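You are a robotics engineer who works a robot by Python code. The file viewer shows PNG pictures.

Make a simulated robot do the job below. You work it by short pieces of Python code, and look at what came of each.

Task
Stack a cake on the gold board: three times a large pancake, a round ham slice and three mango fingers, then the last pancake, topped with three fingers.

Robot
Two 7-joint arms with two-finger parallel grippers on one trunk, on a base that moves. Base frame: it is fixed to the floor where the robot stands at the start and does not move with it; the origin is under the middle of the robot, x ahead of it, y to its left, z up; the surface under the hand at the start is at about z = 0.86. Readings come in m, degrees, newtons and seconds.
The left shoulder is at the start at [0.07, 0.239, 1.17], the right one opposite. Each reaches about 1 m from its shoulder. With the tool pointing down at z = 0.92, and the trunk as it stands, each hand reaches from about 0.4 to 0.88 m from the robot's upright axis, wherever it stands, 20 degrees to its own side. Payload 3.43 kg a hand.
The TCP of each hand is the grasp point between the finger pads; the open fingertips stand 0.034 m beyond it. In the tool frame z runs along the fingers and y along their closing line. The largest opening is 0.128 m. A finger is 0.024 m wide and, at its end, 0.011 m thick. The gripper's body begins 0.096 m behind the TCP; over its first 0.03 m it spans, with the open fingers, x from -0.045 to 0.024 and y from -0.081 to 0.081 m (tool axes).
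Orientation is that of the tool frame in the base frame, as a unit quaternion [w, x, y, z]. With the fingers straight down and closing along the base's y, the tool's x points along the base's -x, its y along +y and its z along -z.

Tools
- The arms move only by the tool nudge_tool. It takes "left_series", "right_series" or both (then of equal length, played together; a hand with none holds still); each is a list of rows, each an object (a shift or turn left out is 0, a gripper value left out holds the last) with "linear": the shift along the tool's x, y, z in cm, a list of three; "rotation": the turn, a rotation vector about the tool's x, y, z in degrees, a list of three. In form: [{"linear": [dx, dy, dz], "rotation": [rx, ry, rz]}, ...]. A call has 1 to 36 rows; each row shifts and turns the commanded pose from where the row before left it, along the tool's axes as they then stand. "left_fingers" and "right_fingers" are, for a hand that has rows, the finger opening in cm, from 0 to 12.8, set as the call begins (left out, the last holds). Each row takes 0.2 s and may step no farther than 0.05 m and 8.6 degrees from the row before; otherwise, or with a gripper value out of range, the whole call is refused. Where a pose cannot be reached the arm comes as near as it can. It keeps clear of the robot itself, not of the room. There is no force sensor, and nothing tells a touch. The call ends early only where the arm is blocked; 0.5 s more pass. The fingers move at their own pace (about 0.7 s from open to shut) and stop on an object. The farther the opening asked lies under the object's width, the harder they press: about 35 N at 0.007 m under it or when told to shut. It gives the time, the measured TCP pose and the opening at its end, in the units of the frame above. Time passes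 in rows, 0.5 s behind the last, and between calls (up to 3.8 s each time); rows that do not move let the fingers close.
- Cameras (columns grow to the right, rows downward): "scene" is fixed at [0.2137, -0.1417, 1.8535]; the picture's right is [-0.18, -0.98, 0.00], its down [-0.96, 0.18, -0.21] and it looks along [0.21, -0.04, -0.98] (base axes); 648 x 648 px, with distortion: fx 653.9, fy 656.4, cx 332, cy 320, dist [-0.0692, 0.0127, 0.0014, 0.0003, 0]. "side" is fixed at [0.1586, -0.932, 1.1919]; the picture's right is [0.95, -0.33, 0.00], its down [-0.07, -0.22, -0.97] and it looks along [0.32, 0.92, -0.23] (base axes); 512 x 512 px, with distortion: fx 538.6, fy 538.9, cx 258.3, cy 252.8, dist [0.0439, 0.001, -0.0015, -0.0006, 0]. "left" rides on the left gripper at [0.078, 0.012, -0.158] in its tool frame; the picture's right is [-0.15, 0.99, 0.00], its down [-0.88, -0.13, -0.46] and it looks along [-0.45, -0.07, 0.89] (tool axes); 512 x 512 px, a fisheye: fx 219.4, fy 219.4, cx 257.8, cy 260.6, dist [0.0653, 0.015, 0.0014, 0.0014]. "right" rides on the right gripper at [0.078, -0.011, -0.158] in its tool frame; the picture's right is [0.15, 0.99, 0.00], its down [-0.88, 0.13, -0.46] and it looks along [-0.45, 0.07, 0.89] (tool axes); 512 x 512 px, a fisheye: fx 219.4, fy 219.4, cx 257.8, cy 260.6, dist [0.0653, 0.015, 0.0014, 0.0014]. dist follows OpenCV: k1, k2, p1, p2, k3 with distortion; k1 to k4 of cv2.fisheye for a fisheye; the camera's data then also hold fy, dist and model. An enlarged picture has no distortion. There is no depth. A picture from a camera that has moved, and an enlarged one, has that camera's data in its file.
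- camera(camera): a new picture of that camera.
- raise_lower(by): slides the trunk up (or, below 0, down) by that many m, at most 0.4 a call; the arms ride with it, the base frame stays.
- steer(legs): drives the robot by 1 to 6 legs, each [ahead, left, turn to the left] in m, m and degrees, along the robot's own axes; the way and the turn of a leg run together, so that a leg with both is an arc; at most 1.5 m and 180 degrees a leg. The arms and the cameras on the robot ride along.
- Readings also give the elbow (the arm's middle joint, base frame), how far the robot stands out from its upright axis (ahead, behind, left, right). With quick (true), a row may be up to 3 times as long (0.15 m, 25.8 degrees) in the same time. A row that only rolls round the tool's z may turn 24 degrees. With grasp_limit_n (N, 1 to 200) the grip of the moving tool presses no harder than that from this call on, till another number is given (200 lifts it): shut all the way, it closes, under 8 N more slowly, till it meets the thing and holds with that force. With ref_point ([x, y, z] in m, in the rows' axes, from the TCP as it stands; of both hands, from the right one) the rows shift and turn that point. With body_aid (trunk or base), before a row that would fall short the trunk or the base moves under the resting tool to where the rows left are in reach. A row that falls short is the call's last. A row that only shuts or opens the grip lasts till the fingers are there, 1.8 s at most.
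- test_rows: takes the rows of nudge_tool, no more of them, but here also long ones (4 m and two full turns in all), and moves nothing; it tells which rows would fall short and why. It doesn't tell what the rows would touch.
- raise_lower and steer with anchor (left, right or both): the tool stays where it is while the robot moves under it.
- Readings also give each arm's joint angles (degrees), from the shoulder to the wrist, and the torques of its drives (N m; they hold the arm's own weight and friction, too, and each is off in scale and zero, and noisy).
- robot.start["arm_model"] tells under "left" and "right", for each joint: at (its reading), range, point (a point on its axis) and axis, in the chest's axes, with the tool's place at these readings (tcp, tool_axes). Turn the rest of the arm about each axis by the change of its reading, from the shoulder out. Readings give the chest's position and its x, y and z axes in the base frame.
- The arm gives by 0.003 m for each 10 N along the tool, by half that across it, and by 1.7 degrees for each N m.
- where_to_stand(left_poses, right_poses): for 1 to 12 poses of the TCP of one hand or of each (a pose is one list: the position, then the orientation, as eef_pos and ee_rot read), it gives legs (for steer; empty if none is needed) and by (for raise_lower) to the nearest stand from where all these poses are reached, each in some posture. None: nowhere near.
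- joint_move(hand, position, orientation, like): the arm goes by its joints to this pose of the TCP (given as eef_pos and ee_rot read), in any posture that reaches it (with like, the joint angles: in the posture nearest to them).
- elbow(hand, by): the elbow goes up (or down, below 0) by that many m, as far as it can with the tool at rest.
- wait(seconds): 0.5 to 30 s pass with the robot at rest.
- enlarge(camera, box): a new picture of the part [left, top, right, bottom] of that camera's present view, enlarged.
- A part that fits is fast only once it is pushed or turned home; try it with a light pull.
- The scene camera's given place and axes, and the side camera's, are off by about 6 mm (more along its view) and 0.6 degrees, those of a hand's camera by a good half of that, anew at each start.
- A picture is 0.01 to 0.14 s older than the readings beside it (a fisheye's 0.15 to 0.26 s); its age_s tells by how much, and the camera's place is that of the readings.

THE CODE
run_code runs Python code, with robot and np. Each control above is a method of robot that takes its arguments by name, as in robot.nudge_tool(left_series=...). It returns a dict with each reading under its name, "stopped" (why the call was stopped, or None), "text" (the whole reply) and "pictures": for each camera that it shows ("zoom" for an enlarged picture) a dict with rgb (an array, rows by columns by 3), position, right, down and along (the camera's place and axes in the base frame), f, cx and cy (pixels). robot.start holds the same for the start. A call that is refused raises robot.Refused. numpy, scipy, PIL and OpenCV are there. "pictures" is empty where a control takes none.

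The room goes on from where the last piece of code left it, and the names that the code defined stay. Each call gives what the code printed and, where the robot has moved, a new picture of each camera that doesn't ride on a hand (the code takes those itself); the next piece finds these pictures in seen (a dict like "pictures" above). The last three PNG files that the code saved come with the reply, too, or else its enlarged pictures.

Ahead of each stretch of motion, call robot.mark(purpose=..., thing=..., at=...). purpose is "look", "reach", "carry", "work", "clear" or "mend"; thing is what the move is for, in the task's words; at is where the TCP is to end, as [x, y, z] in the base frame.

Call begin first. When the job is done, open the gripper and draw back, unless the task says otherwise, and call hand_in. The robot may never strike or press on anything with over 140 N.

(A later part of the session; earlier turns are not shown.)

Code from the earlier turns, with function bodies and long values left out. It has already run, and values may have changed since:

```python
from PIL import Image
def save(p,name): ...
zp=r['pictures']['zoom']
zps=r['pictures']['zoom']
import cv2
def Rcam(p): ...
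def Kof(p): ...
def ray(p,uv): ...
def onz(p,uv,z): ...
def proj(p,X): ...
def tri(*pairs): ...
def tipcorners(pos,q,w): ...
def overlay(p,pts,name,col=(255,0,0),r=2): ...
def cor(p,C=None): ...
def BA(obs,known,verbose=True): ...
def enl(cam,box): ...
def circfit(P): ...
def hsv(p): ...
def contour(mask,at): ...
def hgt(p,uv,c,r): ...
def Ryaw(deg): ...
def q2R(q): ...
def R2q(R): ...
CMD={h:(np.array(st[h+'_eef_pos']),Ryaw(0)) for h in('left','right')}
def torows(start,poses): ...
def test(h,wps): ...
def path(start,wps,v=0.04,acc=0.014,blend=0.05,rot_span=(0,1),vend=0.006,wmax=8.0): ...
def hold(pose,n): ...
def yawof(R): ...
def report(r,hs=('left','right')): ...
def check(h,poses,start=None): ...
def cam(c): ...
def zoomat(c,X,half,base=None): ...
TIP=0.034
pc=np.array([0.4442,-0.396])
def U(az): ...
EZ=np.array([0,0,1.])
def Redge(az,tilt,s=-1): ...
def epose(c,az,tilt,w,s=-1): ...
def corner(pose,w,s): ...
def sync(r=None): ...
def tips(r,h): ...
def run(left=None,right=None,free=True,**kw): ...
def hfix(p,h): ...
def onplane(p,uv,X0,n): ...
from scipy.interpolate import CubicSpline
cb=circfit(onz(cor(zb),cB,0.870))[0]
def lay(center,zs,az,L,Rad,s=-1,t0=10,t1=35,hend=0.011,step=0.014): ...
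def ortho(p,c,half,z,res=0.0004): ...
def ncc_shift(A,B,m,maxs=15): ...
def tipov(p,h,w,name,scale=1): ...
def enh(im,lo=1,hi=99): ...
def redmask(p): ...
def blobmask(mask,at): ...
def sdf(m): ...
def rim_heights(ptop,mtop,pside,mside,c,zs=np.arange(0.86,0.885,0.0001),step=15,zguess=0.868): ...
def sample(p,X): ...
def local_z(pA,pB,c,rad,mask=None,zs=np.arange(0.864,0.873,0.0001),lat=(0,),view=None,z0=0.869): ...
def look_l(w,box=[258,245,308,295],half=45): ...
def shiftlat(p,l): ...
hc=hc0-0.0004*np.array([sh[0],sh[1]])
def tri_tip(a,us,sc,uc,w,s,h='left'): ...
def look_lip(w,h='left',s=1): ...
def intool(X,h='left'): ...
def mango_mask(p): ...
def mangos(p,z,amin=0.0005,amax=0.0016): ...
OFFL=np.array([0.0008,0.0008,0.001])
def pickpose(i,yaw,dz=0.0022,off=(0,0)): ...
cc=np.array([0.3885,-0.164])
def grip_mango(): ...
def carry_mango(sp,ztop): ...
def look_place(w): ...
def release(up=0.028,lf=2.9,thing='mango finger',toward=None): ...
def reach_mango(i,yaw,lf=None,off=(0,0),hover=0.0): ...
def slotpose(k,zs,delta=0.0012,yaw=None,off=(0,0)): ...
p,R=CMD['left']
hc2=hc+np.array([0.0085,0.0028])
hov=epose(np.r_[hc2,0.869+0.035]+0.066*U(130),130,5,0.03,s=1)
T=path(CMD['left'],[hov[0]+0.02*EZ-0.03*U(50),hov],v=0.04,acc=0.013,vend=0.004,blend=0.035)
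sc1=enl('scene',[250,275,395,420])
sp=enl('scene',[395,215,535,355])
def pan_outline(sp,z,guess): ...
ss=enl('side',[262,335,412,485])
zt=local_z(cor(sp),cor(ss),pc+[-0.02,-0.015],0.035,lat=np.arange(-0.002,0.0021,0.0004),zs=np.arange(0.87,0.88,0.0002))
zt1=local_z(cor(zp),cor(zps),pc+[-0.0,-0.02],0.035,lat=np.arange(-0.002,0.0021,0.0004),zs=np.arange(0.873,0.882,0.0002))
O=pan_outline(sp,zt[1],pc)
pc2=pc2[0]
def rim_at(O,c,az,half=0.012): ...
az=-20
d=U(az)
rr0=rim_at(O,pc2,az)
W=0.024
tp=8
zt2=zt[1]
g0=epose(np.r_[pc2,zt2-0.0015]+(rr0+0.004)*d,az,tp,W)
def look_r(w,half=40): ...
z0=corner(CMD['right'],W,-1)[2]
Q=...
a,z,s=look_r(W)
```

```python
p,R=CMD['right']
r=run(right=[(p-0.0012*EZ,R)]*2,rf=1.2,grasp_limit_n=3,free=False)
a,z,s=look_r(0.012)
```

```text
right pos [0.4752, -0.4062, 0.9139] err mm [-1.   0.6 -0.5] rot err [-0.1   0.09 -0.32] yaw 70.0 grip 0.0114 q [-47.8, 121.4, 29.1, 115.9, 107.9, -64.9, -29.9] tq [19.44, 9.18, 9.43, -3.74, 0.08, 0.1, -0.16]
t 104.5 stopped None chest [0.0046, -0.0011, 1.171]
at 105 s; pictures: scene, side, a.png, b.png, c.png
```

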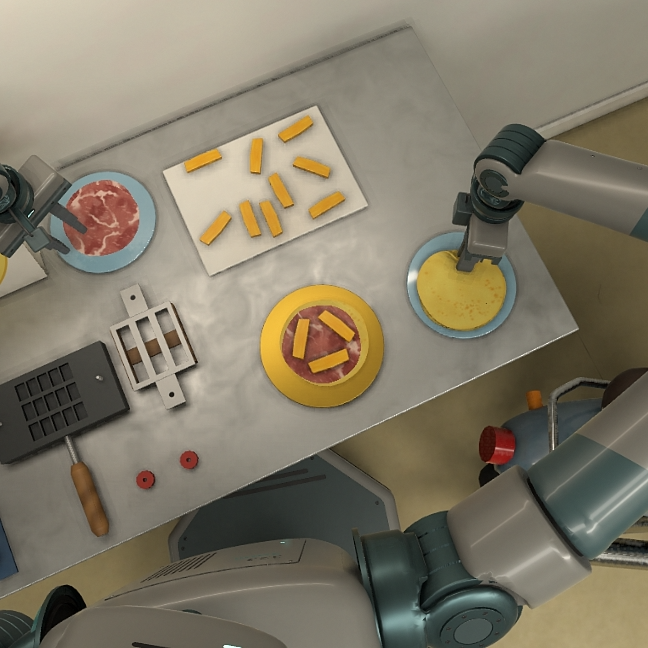

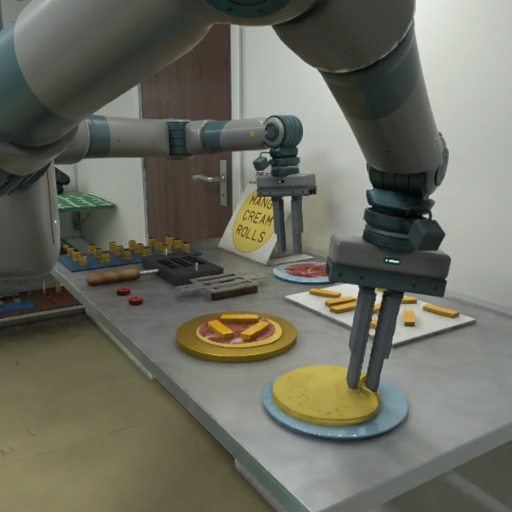

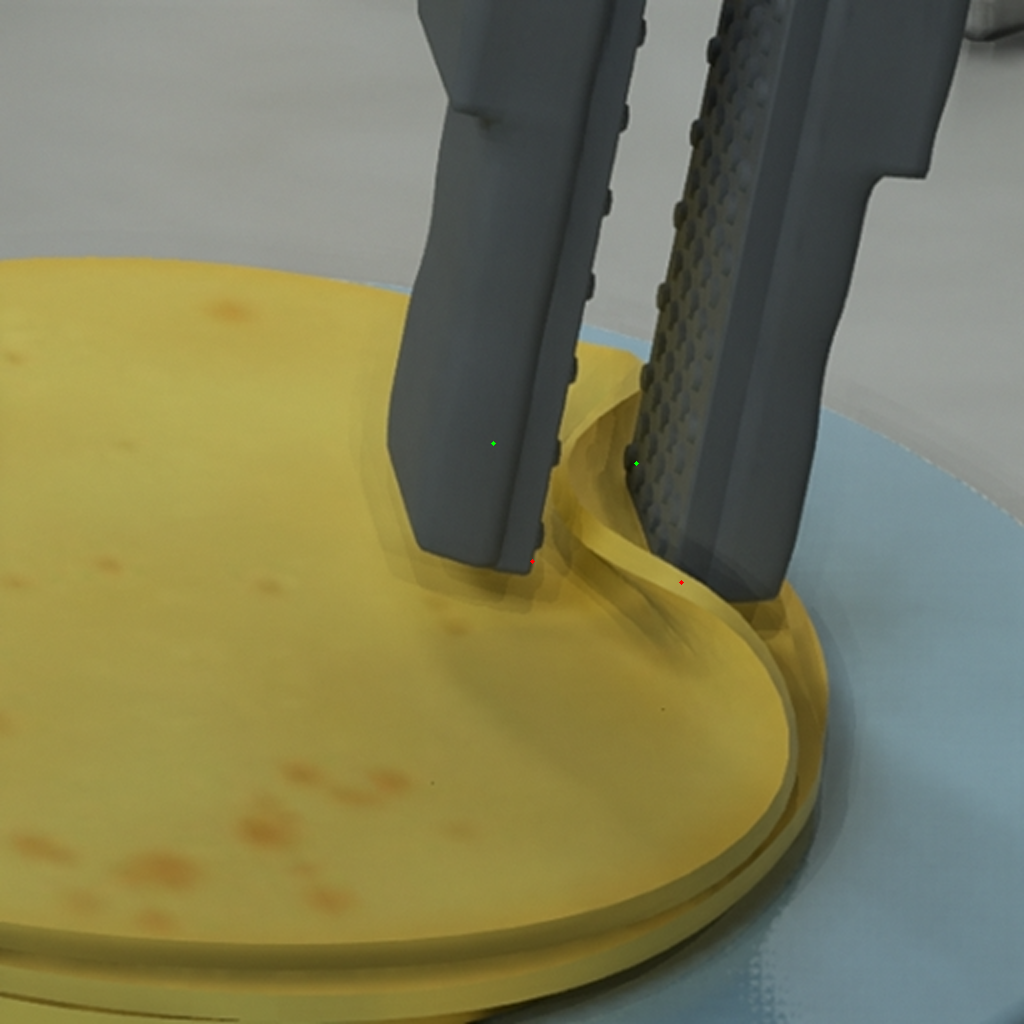

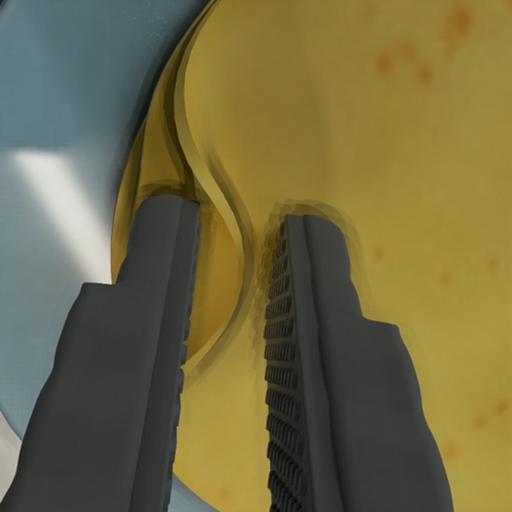

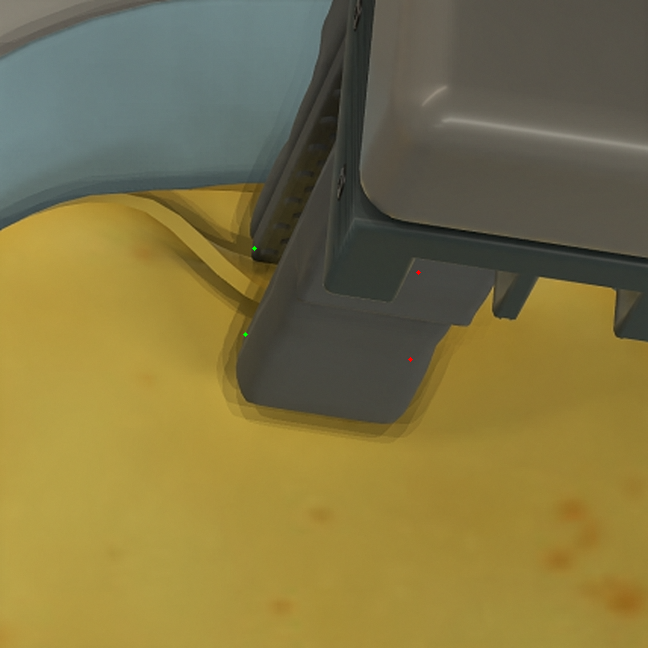

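```python
p,R=CMD['right']
r=run(right=[(p-0.002*EZ,R),(p-0.0037*EZ+0.001*d,R),(p-0.004*EZ+0.003*d,R)],free=False)
a,z,s=look_r(0.012)
```

```text
right pos [0.4791, -0.4078, 0.9102] err mm [ 0.1 -0.  -0.2] rot err [-0.13  0.34 -0.15] yaw 70.0 grip 0.0114 q [-48.4, 121.6, 29.1, 115.3, 107.9, -64.6, -30.3] tq [19.69, 7.87, 8.76, -3.18, -0.04, 0.06, -0.19]
t 105.7 stopped None chest [0.0046, -0.0011, 1.171]
at 106 s; pictures: scene, side, a.png, b.png, c.png
```

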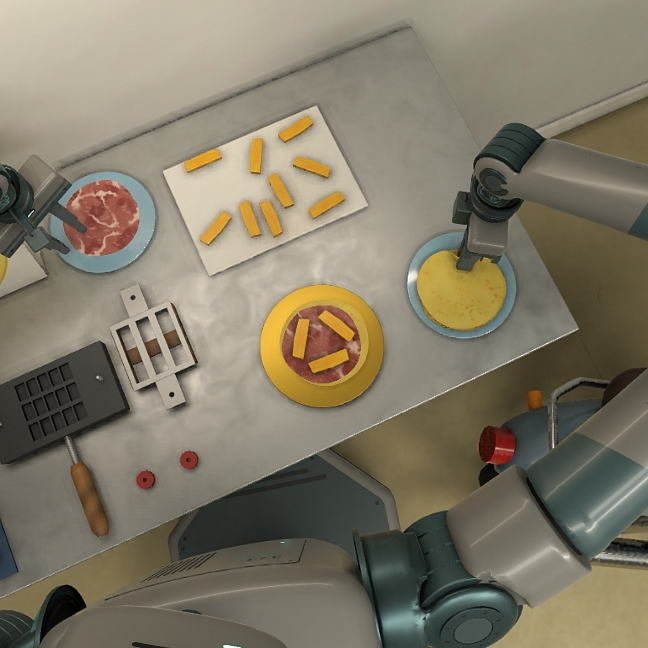

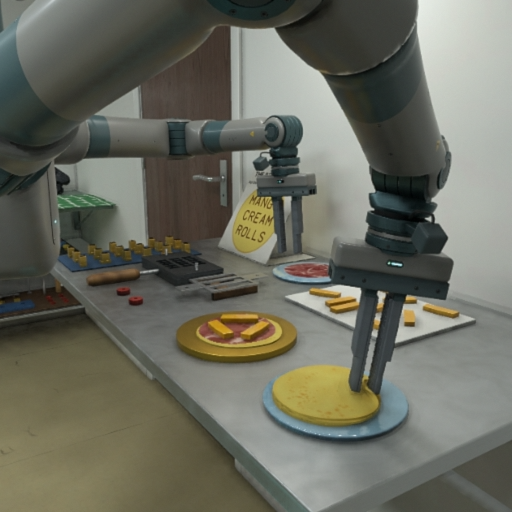

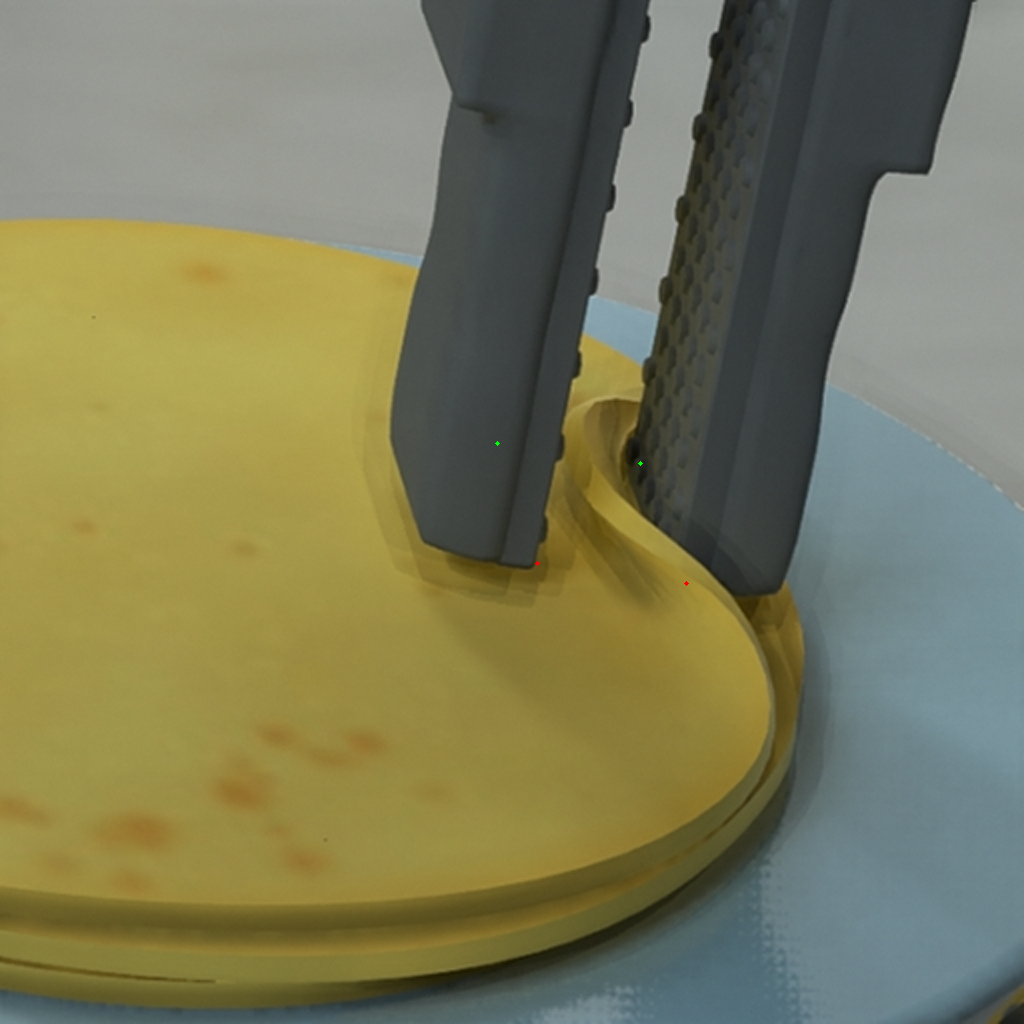

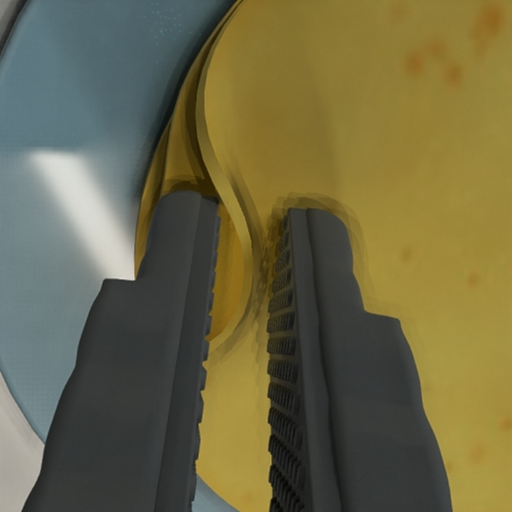

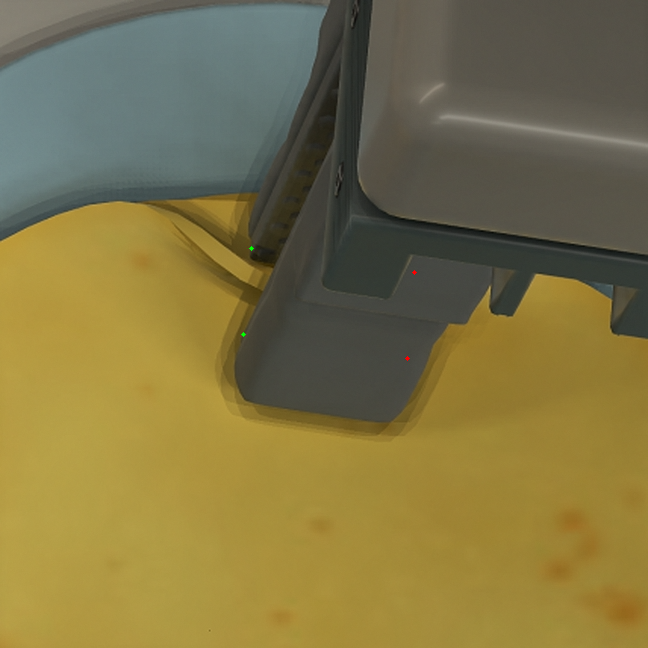

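```python
p,R=CMD['right']
r=run(right=hold((p,R),1),rf=0,grasp_limit_n=6,free=False)
a,z,s=look_r(0.003); Image.open('a.png').resize((512,512)).save('d.png')
wg=r['right_grip_width']
if 0.001<wg<0.0045:
    tipp=corner(CMD['right'],0,1); top=epose(tipp*[1,1,0]+(0.875+0.152)*EZ-0.075*d,az,6,0)
    robot.mark(purpose='carry',thing='large pancake',at=list(top[0]))
    r=run(right=path(CMD['right'],[p+0.05*EZ-0.012*d,top],v=0.024,acc=0.006,vend=0.004,blend=0.05))
    a=enl('side',[215,230,445,460]); save(a,'a.png')
    sc1=enl('scene',[395,205,545,355]); save(sc1,'b.png')
```

```text
right pos [0.4786, -0.4076, 0.9098] err mm [-0.4  0.2 -0.6] rot err [-0.04  0.41 -0.25] yaw 70.0 grip 0.0023 q [-48.4, 121.6, 29.1, 115.3, 107.9, -64.6, -30.4] tq [20.38, 8.06, 9.18, -3.03, -0.08, 0.06, 0.01]
t 106.4 stopped None chest [0.0046, -0.0011, 1.171]
right pos [0.408, -0.3804, 1.0621] err mm [0.6 1.3 1.3] rot err [ 0.15  0.4  -0.23] yaw 70.0 grip 0.0023 q [-23.9, 117.0, 31.3, 126.8, 118.4, -81.6, -23.3] tq [14.98, 12.27, 9.72, -4.93, 0.04, -0.05, -0.15]
t 109.0 stopped None chest [0.0048, 0.0002, 1.1692]
at 109 s; pictures: scene, side, d.png, a.png, b.png
```

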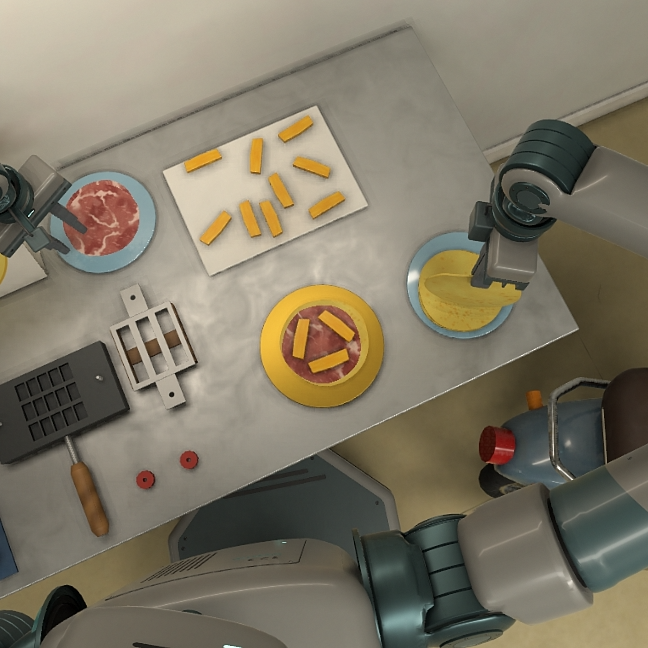

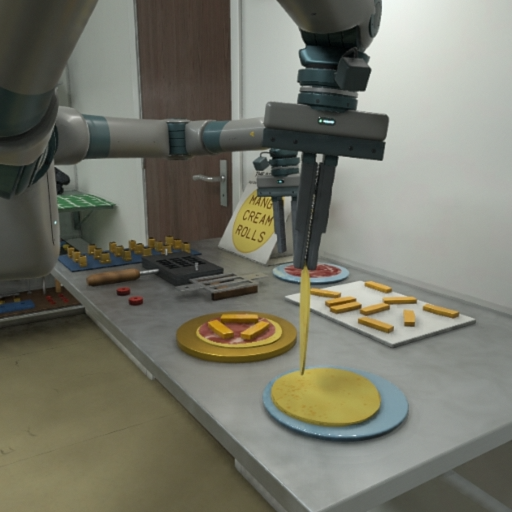

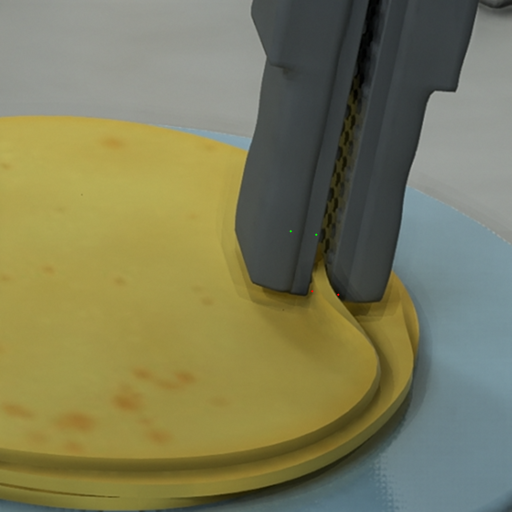

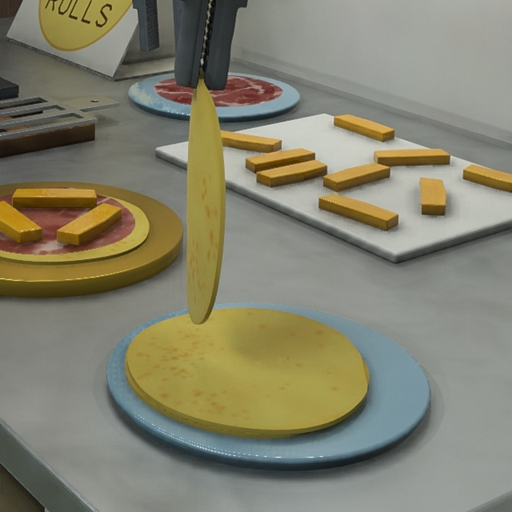

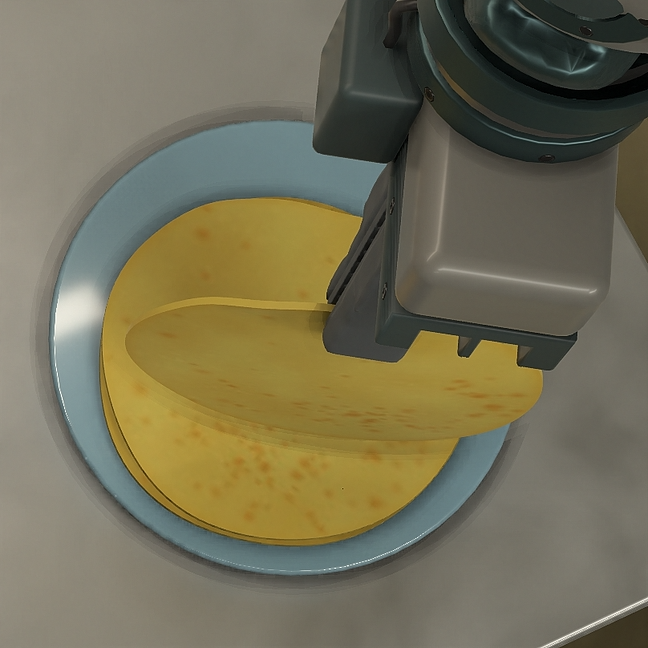

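```python
def lay2(center,z_edge,z_top,az,L,Rad,s=-1,t0=10,t1=35,hend=0.011,step=0.014,short=0.002):
    """as lay(), for a cake whose middle (z_top) is higher than its edge (z_edge)"""
    d=U(az); A=np.r_[center[:2],z_edge]-Rad*d; k=L/0.126; dz=z_top-z_edge
    K=np.array([(-0.014,0.140),(0.0,0.125),(0.018,0.116),(0.04,0.099),(0.07,0.069),(0.10,0.037),(0.123,0.011)])*k; K[-1,1]=hend
    K[:,1]+=dz*np.array([0,0,0.0,0.35,0.8,1,1]); K[:,0]-=short*np.array([0,0,0,0.3,0.8,1,1])
    u=np.r_[0,np.cumsum(np.linalg.norm(np.diff(K,axis=0),axis=1))]; cs=CubicSpline(u,K,bc_type='natural')
    n=int(np.ceil(u[-1]/step))+1; w=np.ones(n); w[-1]=0.35; w[-2]=0.7; w[0]=0.8; f=np.r_[0,np.cumsum(w)/w.sum()]
    return [epose(A+cs(fi*u[-1])[0]*d+cs(fi*u[-1])[1]*EZ,az,t0+(t1-t0)*fi,0.0,s) for fi in f]
cc=np.array([0.3895,-0.164])
LP=lay2(cc-0.002*d[:2],0.8745,0.8835,az,0.128,0.0665,hend=0.0105)
T=path(CMD['right'],[LP[0][0]-0.012*d+0.014*EZ,LP[0]],v=0.035,acc=0.008,vend=0.008,blend=0.06)
if check('right',T+LP[1:]):
    robot.mark(purpose='carry',thing='large pancake',at=list(LP[-1][0]))
    k=7
    r=run(right=T+LP[1:k])
    a=enl('side',[150,220,320,390]); save(a,'a.png')
    sc1=enl('scene',[250,275,395,420]); save(sc1,'b.png')
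```

```text
right 27 every row is in reach
right pos [0.3827, -0.1605, 1.0024] err mm [ 1.2  0.6 -1. ] rot err [-0.36  0.02  0.12] yaw 70.0 grip 0.0023 q [-55.6, 140.8, 56.8, 129.9, 127.0, -64.9, 0.8] tq [23.58, 2.28, 8.66, -3.61, 0.14, 0.06, -0.08]
t 115.4 stopped None chest [0.0049, -0.0008, 1.1678]
at 115 s; pictures: scene, side, a.png, b.png
```

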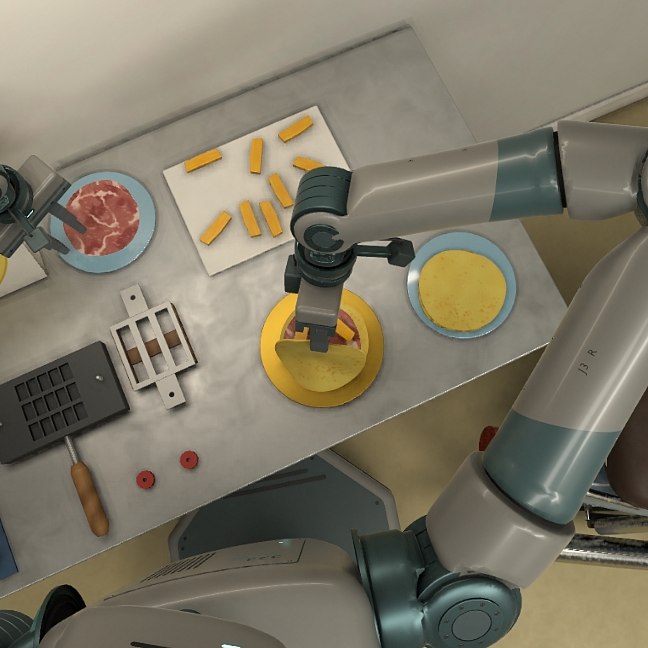

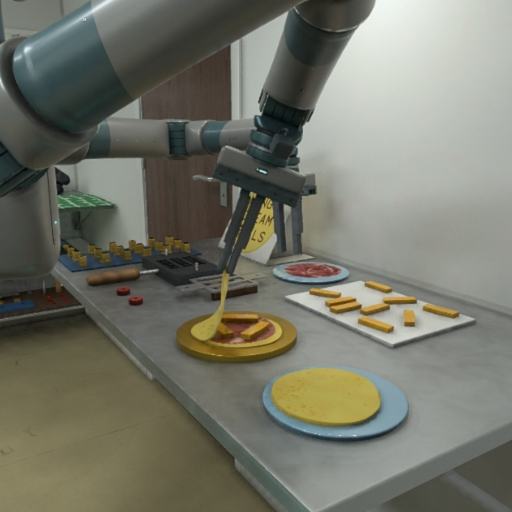

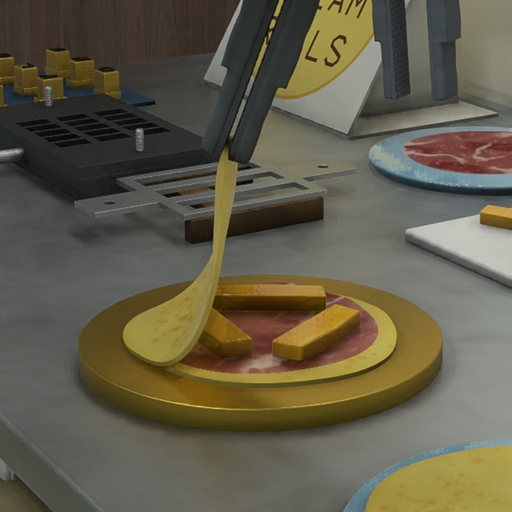

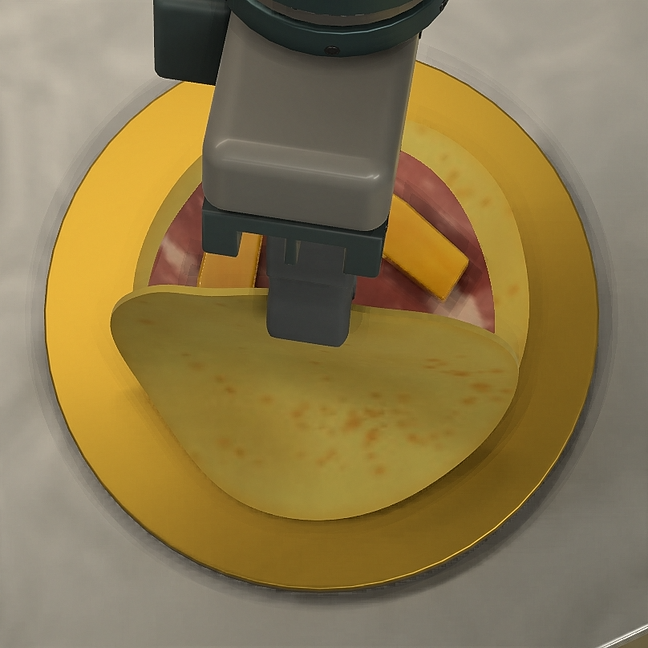

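```python
rest=[(p+(0.0015*d-0.0015*U(70))*min(1,(i+1)/4),R) for i,(p,R) in enumerate(LP[k:])]
r=run(right=rest)
a=enl('side',[165,260,315,410]); Image.fromarray(cv2.resize(a['rgb'],None,fx=1.5,fy=1.5)).save('a.png')
sc1=enl('scene',[250,275,395,420]); save(sc1,'b.png')
hh=cam('right'); z=zoomat('right',np.r_[cb,0.88],90,hh); save(z,'c.png')
```

```text
right pos [0.4599, -0.1904, 0.9202] err mm [ 0.   0.8 -1.7] rot err [-0.29 -0.27  0.  ] yaw 70.0 grip 0.0023 q [-66.1, 144.8, 45.5, 106.6, 139.3, -68.3, -27.4] tq [26.68, 1.84, 8.89, -4.13, 0.27, -0.15, -0.13]
t 117.8 stopped None chest [0.0052, -0.0008, 1.168]
at 118 s; pictures: scene, side, a.png, b.png, c.png
```

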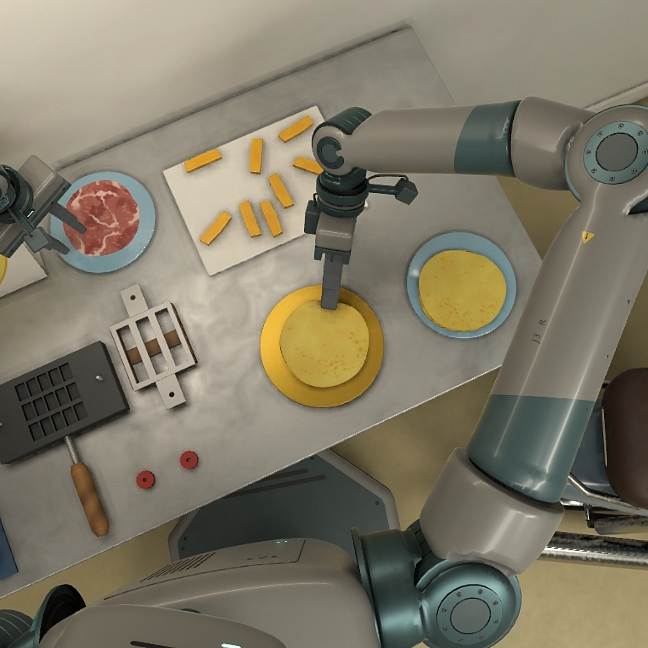

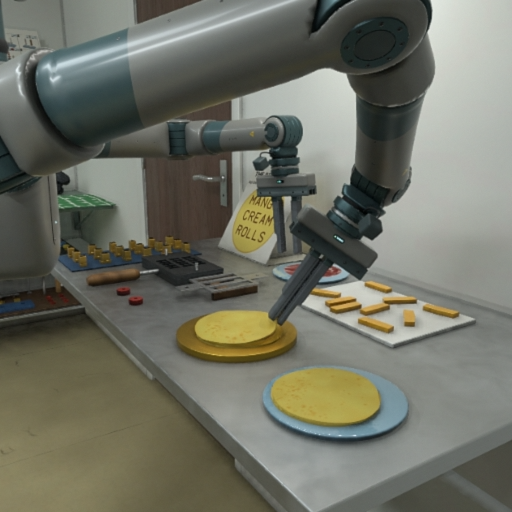

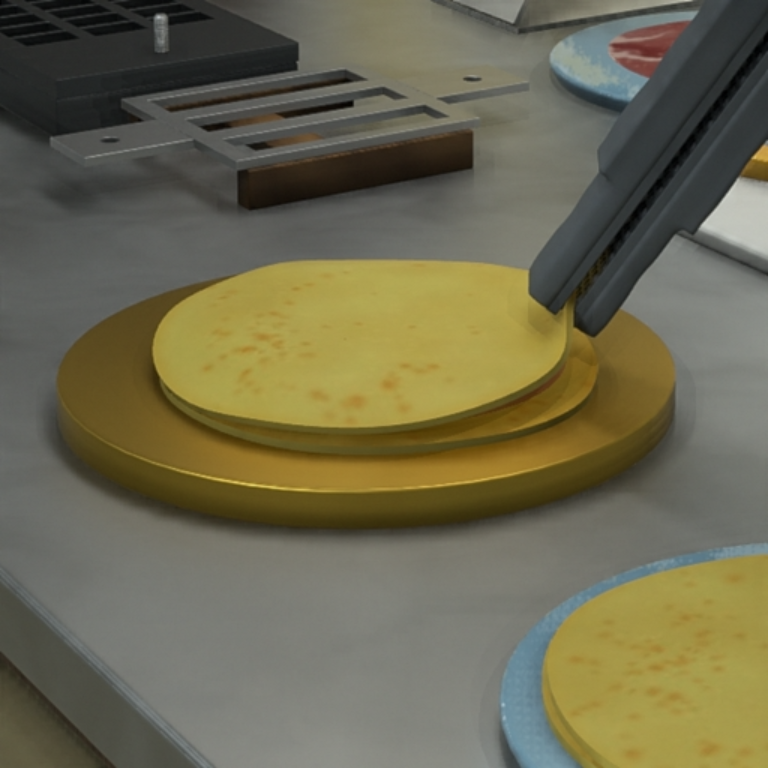

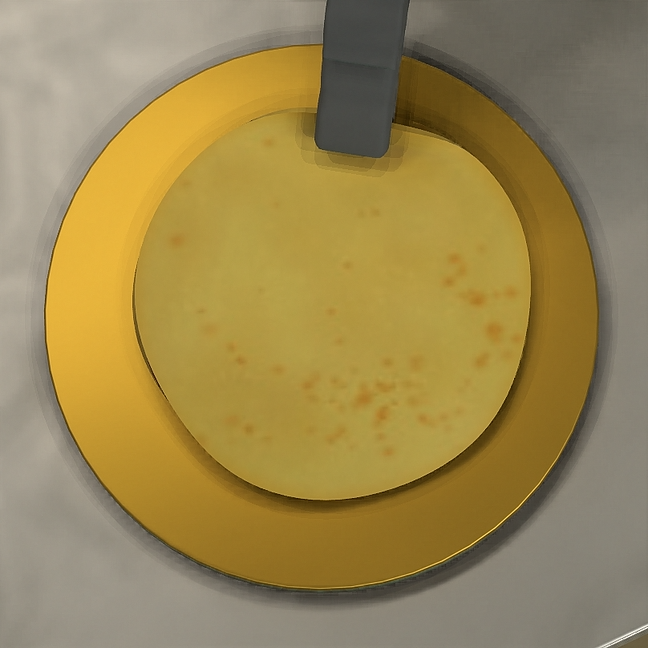

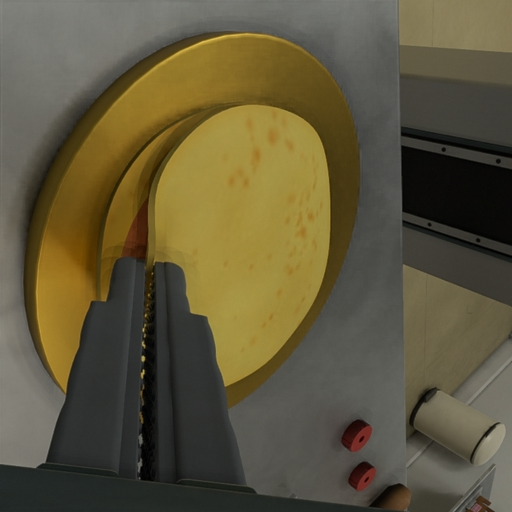

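```python
def clear_right(parkc):
    p,R=CMD['right']
    park=epose(np.r_[parkc,0.96]+0.07*d,az,8,0.02)
    C=hold((p,R),1)+path(CMD['right'],[p+0.016*d+0.010*EZ,p+0.02*d+0.06*EZ,park],v=0.04,acc=0.009,blend=0.04,rot_span=(0.08,1))
    assert check('right',C)
    robot.mark(purpose='clear',thing='large pancake',at=list(park[0]))
    return run(right=C,rf=0.9,grasp_limit_n=8)
r=clear_right(pc2)
a=enl('side',[165,260,315,410]); Image.fromarray(cv2.resize(a['rgb'],None,fx=1.5,fy=1.5)).save('a.png')
sc1=enl('scene',[250,275,395,420]); aS=enl('side',[190,275,290,375])
print('pancake2',local_z(cor(sc1),cor(aS),cc+[-0.015,-0.02],0.025,lat=np.arange(-0.002,0.0021,0.0004),zs=np.arange(0.878,0.892,0.0002)),circfit(pan_outline(sc1,0.88,cc)))
sh2=enl('scene',[50,165,160,275]); ss2=enl('side',[268,232,353,317])
hL=cam('left'); zL=zoomat('left',np.r_[hc2,0.868],65,hL)
Image.fromarray(np.hstack([enh(ortho(cor(sh2),hc2,0.1,0.8677)),enh(ortho(cor(hfix(zL,'left')),hc2,0.1,0.8677))])).save('b.png')
Image.fromarray(cv2.resize(enh(ss2['rgb'][150:350]),None,fx=2,fy=2,interpolation=cv2.INTER_CUBIC)).save('c.png')
print('ham2',local_z(cor(sh2),cor(ss2),hc2+[0.0,-0.02],0.025,lat=np.arange(-0.002,0.0021,0.0002),zs=np.arange(0.866,0.87,0.0001)))
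```

```text
right 12 every row is in reach
right pos [0.5005, -0.4169, 0.9941] err mm [ 0.3 -1.4 -1. ] rot err [ 0.19  0.28 -0.17] yaw 70.0 grip 0.0083 q [-42.6, 120.9, 35.1, 110.0, 114.8, -76.4, -34.9] tq [20.67, 9.98, 9.42, -3.94, 0.05, -0.03, -0.07]
t 121.3 stopped None chest [0.0046, -0.0002, 1.1686]
pancake2 (0.897, 0.8866, -0.0016) (array([ 0.3855, -0.1624]), np.float64(0.09345497661655089), np.float64(0.00043830212884943265))
ham2 (0.99, 0.868, -0.0012)
at 121 s; pictures: scene, side, a.png, b.png, c.png
```

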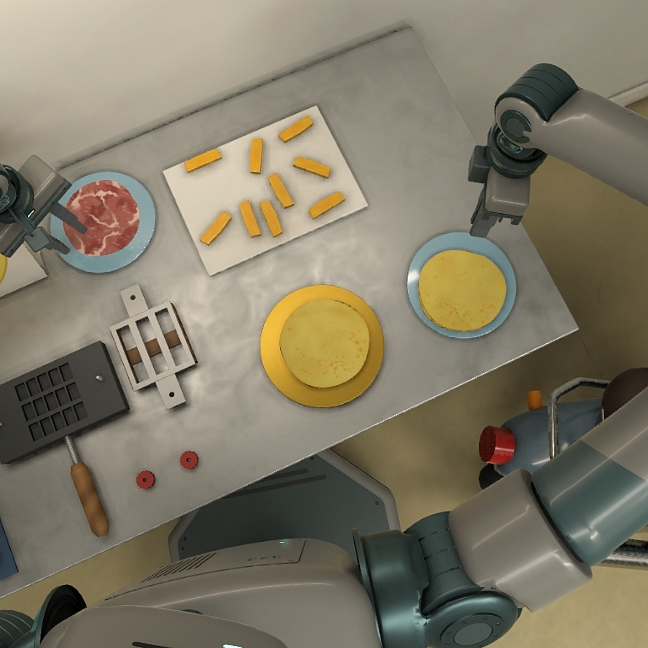

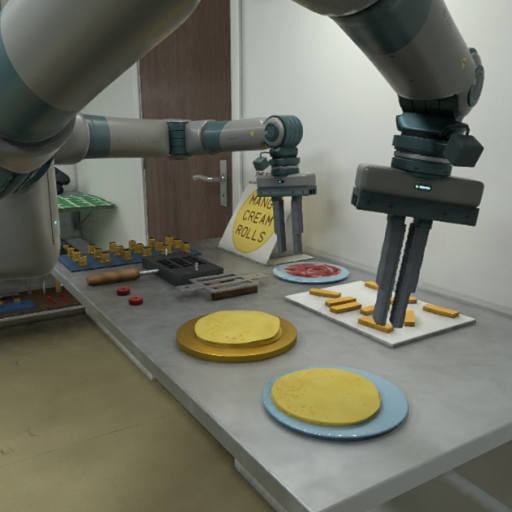

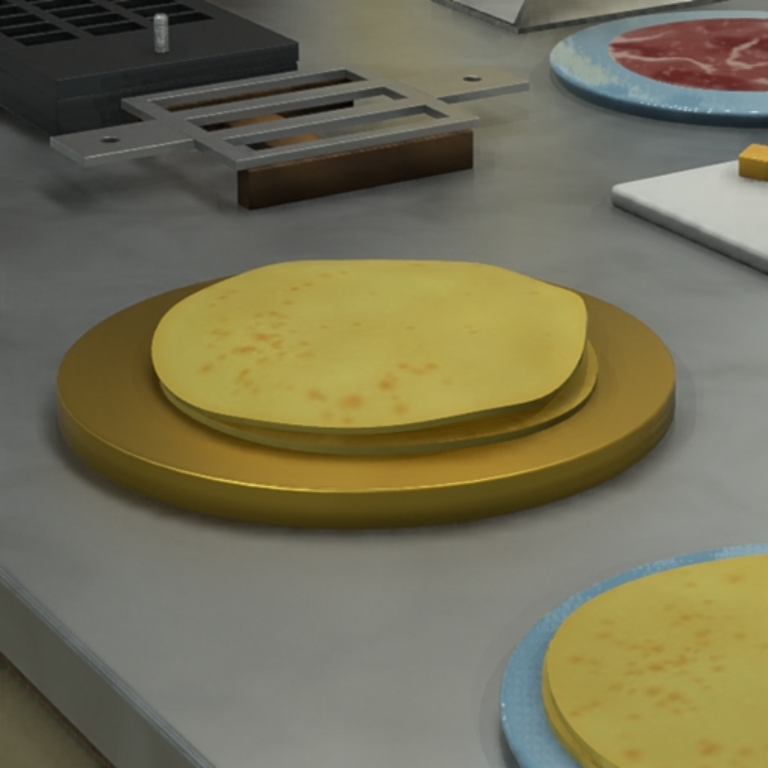

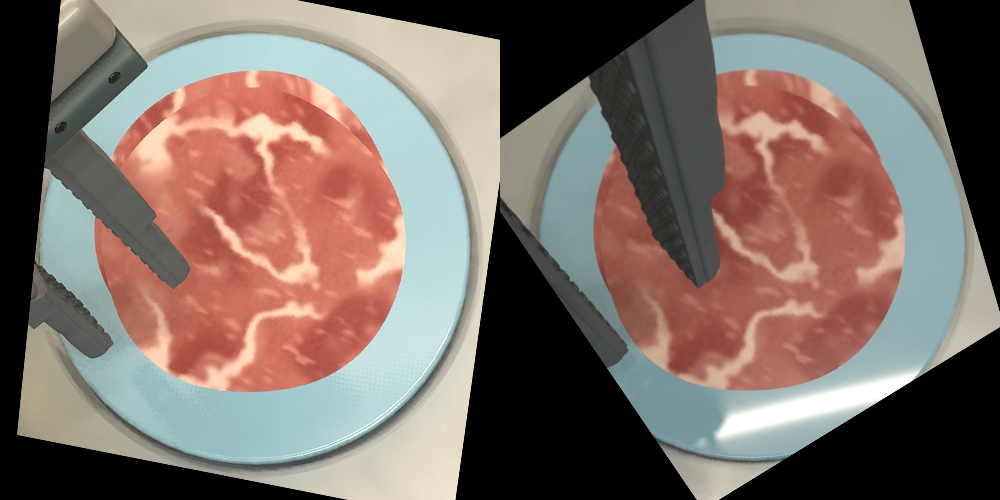

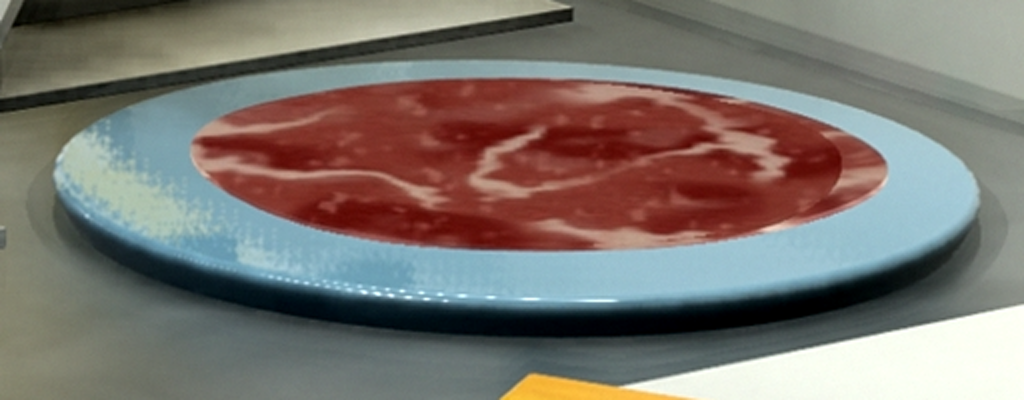

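```python
def tips_pics(h,w,half=25):
    c=CMD[h][0]+CMD[h][1]@np.array([0.012,0,TIP])
    a=zoomat('side',c,half); tipov(cor(a),h,w+0.002,'a.png',2)
    s=zoomat('scene',c,half); tipov(cor(s),h,w+0.002,'c.png'); return a,s
a,s=tips_pics('left',0.029)
mT2=blobmask(redmask(sh2),proj(cor(sh2),np.r_[hc2,0.868])); mS2=blobmask(redmask(ss2),proj(cor(ss2),np.r_[hc2,0.868]))
print([(o[0],o[1],o[2]) for o in rim_heights(cor(sh2),mT2,shiftlat(cor(ss2),-0.0012),mS2,hc2,step=10)])
```

```text
[(-180, 56.6, 0.8672), (-170, 56.8, 0.8672), (-160, 57.8, 0.8674), (-150, 58.7, 0.8671), (-140, 59.7, 0.8672), (-130, 60.3, 0.8671), (-120, 60.5, 0.8673), (-110, 60.9, 0.8673), (-100, 61.2, 0.8672), (-90, 61.6, 0.8673), (-80, 62.3, 0.8669), (-70, 62.5, 0.8663), (-60, 62.8, 0.866), (-50, 65.2, 0.8657), (-40, 67.9, 0.8659), (-30, 70.2, 0.8659), (-20, 71.8, 0.8675), (-10, 72.1, 0.8661), (0, 71.6, 0.8662), (10, 71.1, 0.866), (20, 70.7, 0.8662), (30, 70.1, 0.866), (40, 69.1, 0.8659), (50, 67.9, 0.8662), (60, 56.8, 0.8694), (70, 40.0, 0.8735), (80, 63.2, 0.8668), (90, 47.8, 0.8711), (100, 59.8, 0.8672), (110, 36.6, 0.8754), (120, 58.9, 0.868), (130, 59.3, 0.8679), (140, 59.0, 0.8677), (150, 58.7, 0.8666), (160, 57.7, 0.8682), (170, 56.8, 0.8668)]
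at 121 s; pictures: a.png, c.png
```

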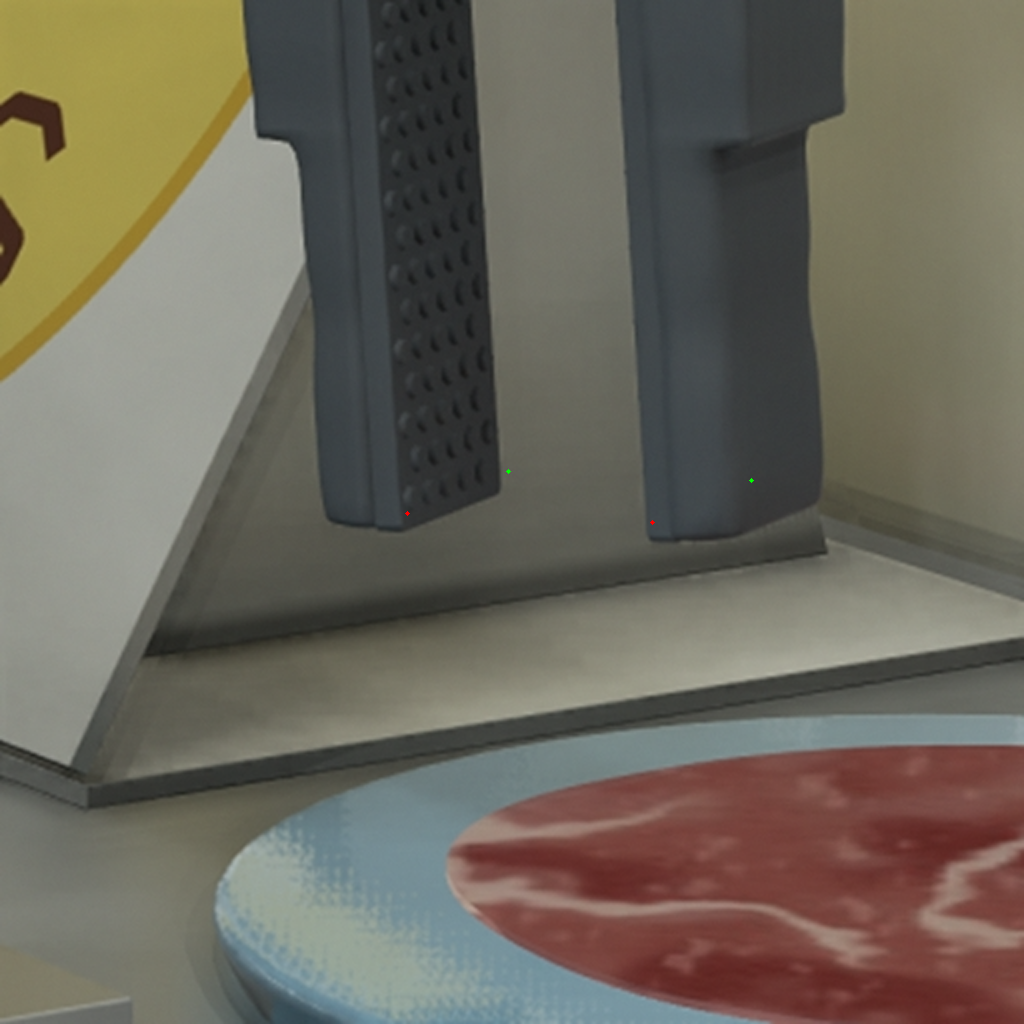

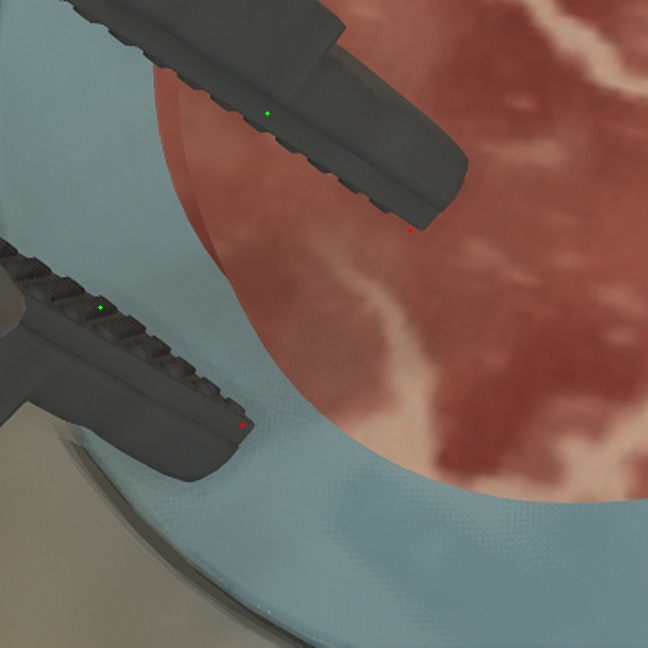

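```python
X1=tri_tip(a,(403,532),s,(254,425),0.031,1); X2=tri_tip(a,(650,540),s,(425,231),0.031,-1)
Y=CMD['left'][0]+CMD['left'][1]@np.array([0.012,0,TIP]); eo=(X1+X2)/2-Y; print('true-cmd',eo)
CMD['left']=(CMD['left'][0]+eo,CMD['left'][1]); OFFL=OFFL+eo; print('OFFL',OFFL)
azh=131; dh=U(azh); Wh=0.042; th=3.5
g0=epose(np.r_[hc2,0.8677]+0.0655*dh,azh,th,Wh,s=1); g1=epose(np.r_[hc2,0.8677]+0.0622*dh,azh,th,Wh,s=1)
robot.mark(purpose='reach',thing='round ham slice',at=list(g1[0]))
T=path(CMD['left'],[g0[0]+0.008*EZ,g0],v=0.015,acc=0.007,vend=0.001,blend=0.008)+[(0.4*g0[0]+0.6*g1[0],g1[1]),g1]
r=run(left=T,lf=Wh*100,free=False,grasp_limit_n=8)
a,s=tips_pics('left',Wh)
hh=cam('left'); z=zoomat('left',corner(CMD['left'],0,1),50,hh); save(z,'b.png')
```

```text
(array([0.6004, 0.189 , 0.9021]), [0.0, 0.0]) cmd [0.5998 0.1897 0.9042] diff mm [ 0.6 -0.6 -2.1]
(array([0.6201, 0.1648, 0.905 ]), [0.0001, 0.0001]) cmd [0.6196 0.166  0.9069] diff mm [ 0.5 -1.2 -1.9]
true-cmd [ 0.0005 -0.0009 -0.002 ]
OFFL [ 0.0013 -0.0001 -0.001 ]
left pos [0.6234, 0.182, 0.9031] err mm [0.1 3.  0.2] rot err [-0.1  -0.19  0.22] yaw 41.0 grip 0.0424 q [84.7, 38.0, -86.9, 101.0, -95.3, 87.1, -76.0] tq [24.91, -0.78, 6.62, -0.67, 0.13, -0.08, 0.07]
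t 123.0 stopped None chest [0.0044, -0.0005, 1.1724]
at 123 s; pictures: scene, side, a.png, c.png, b.png
```

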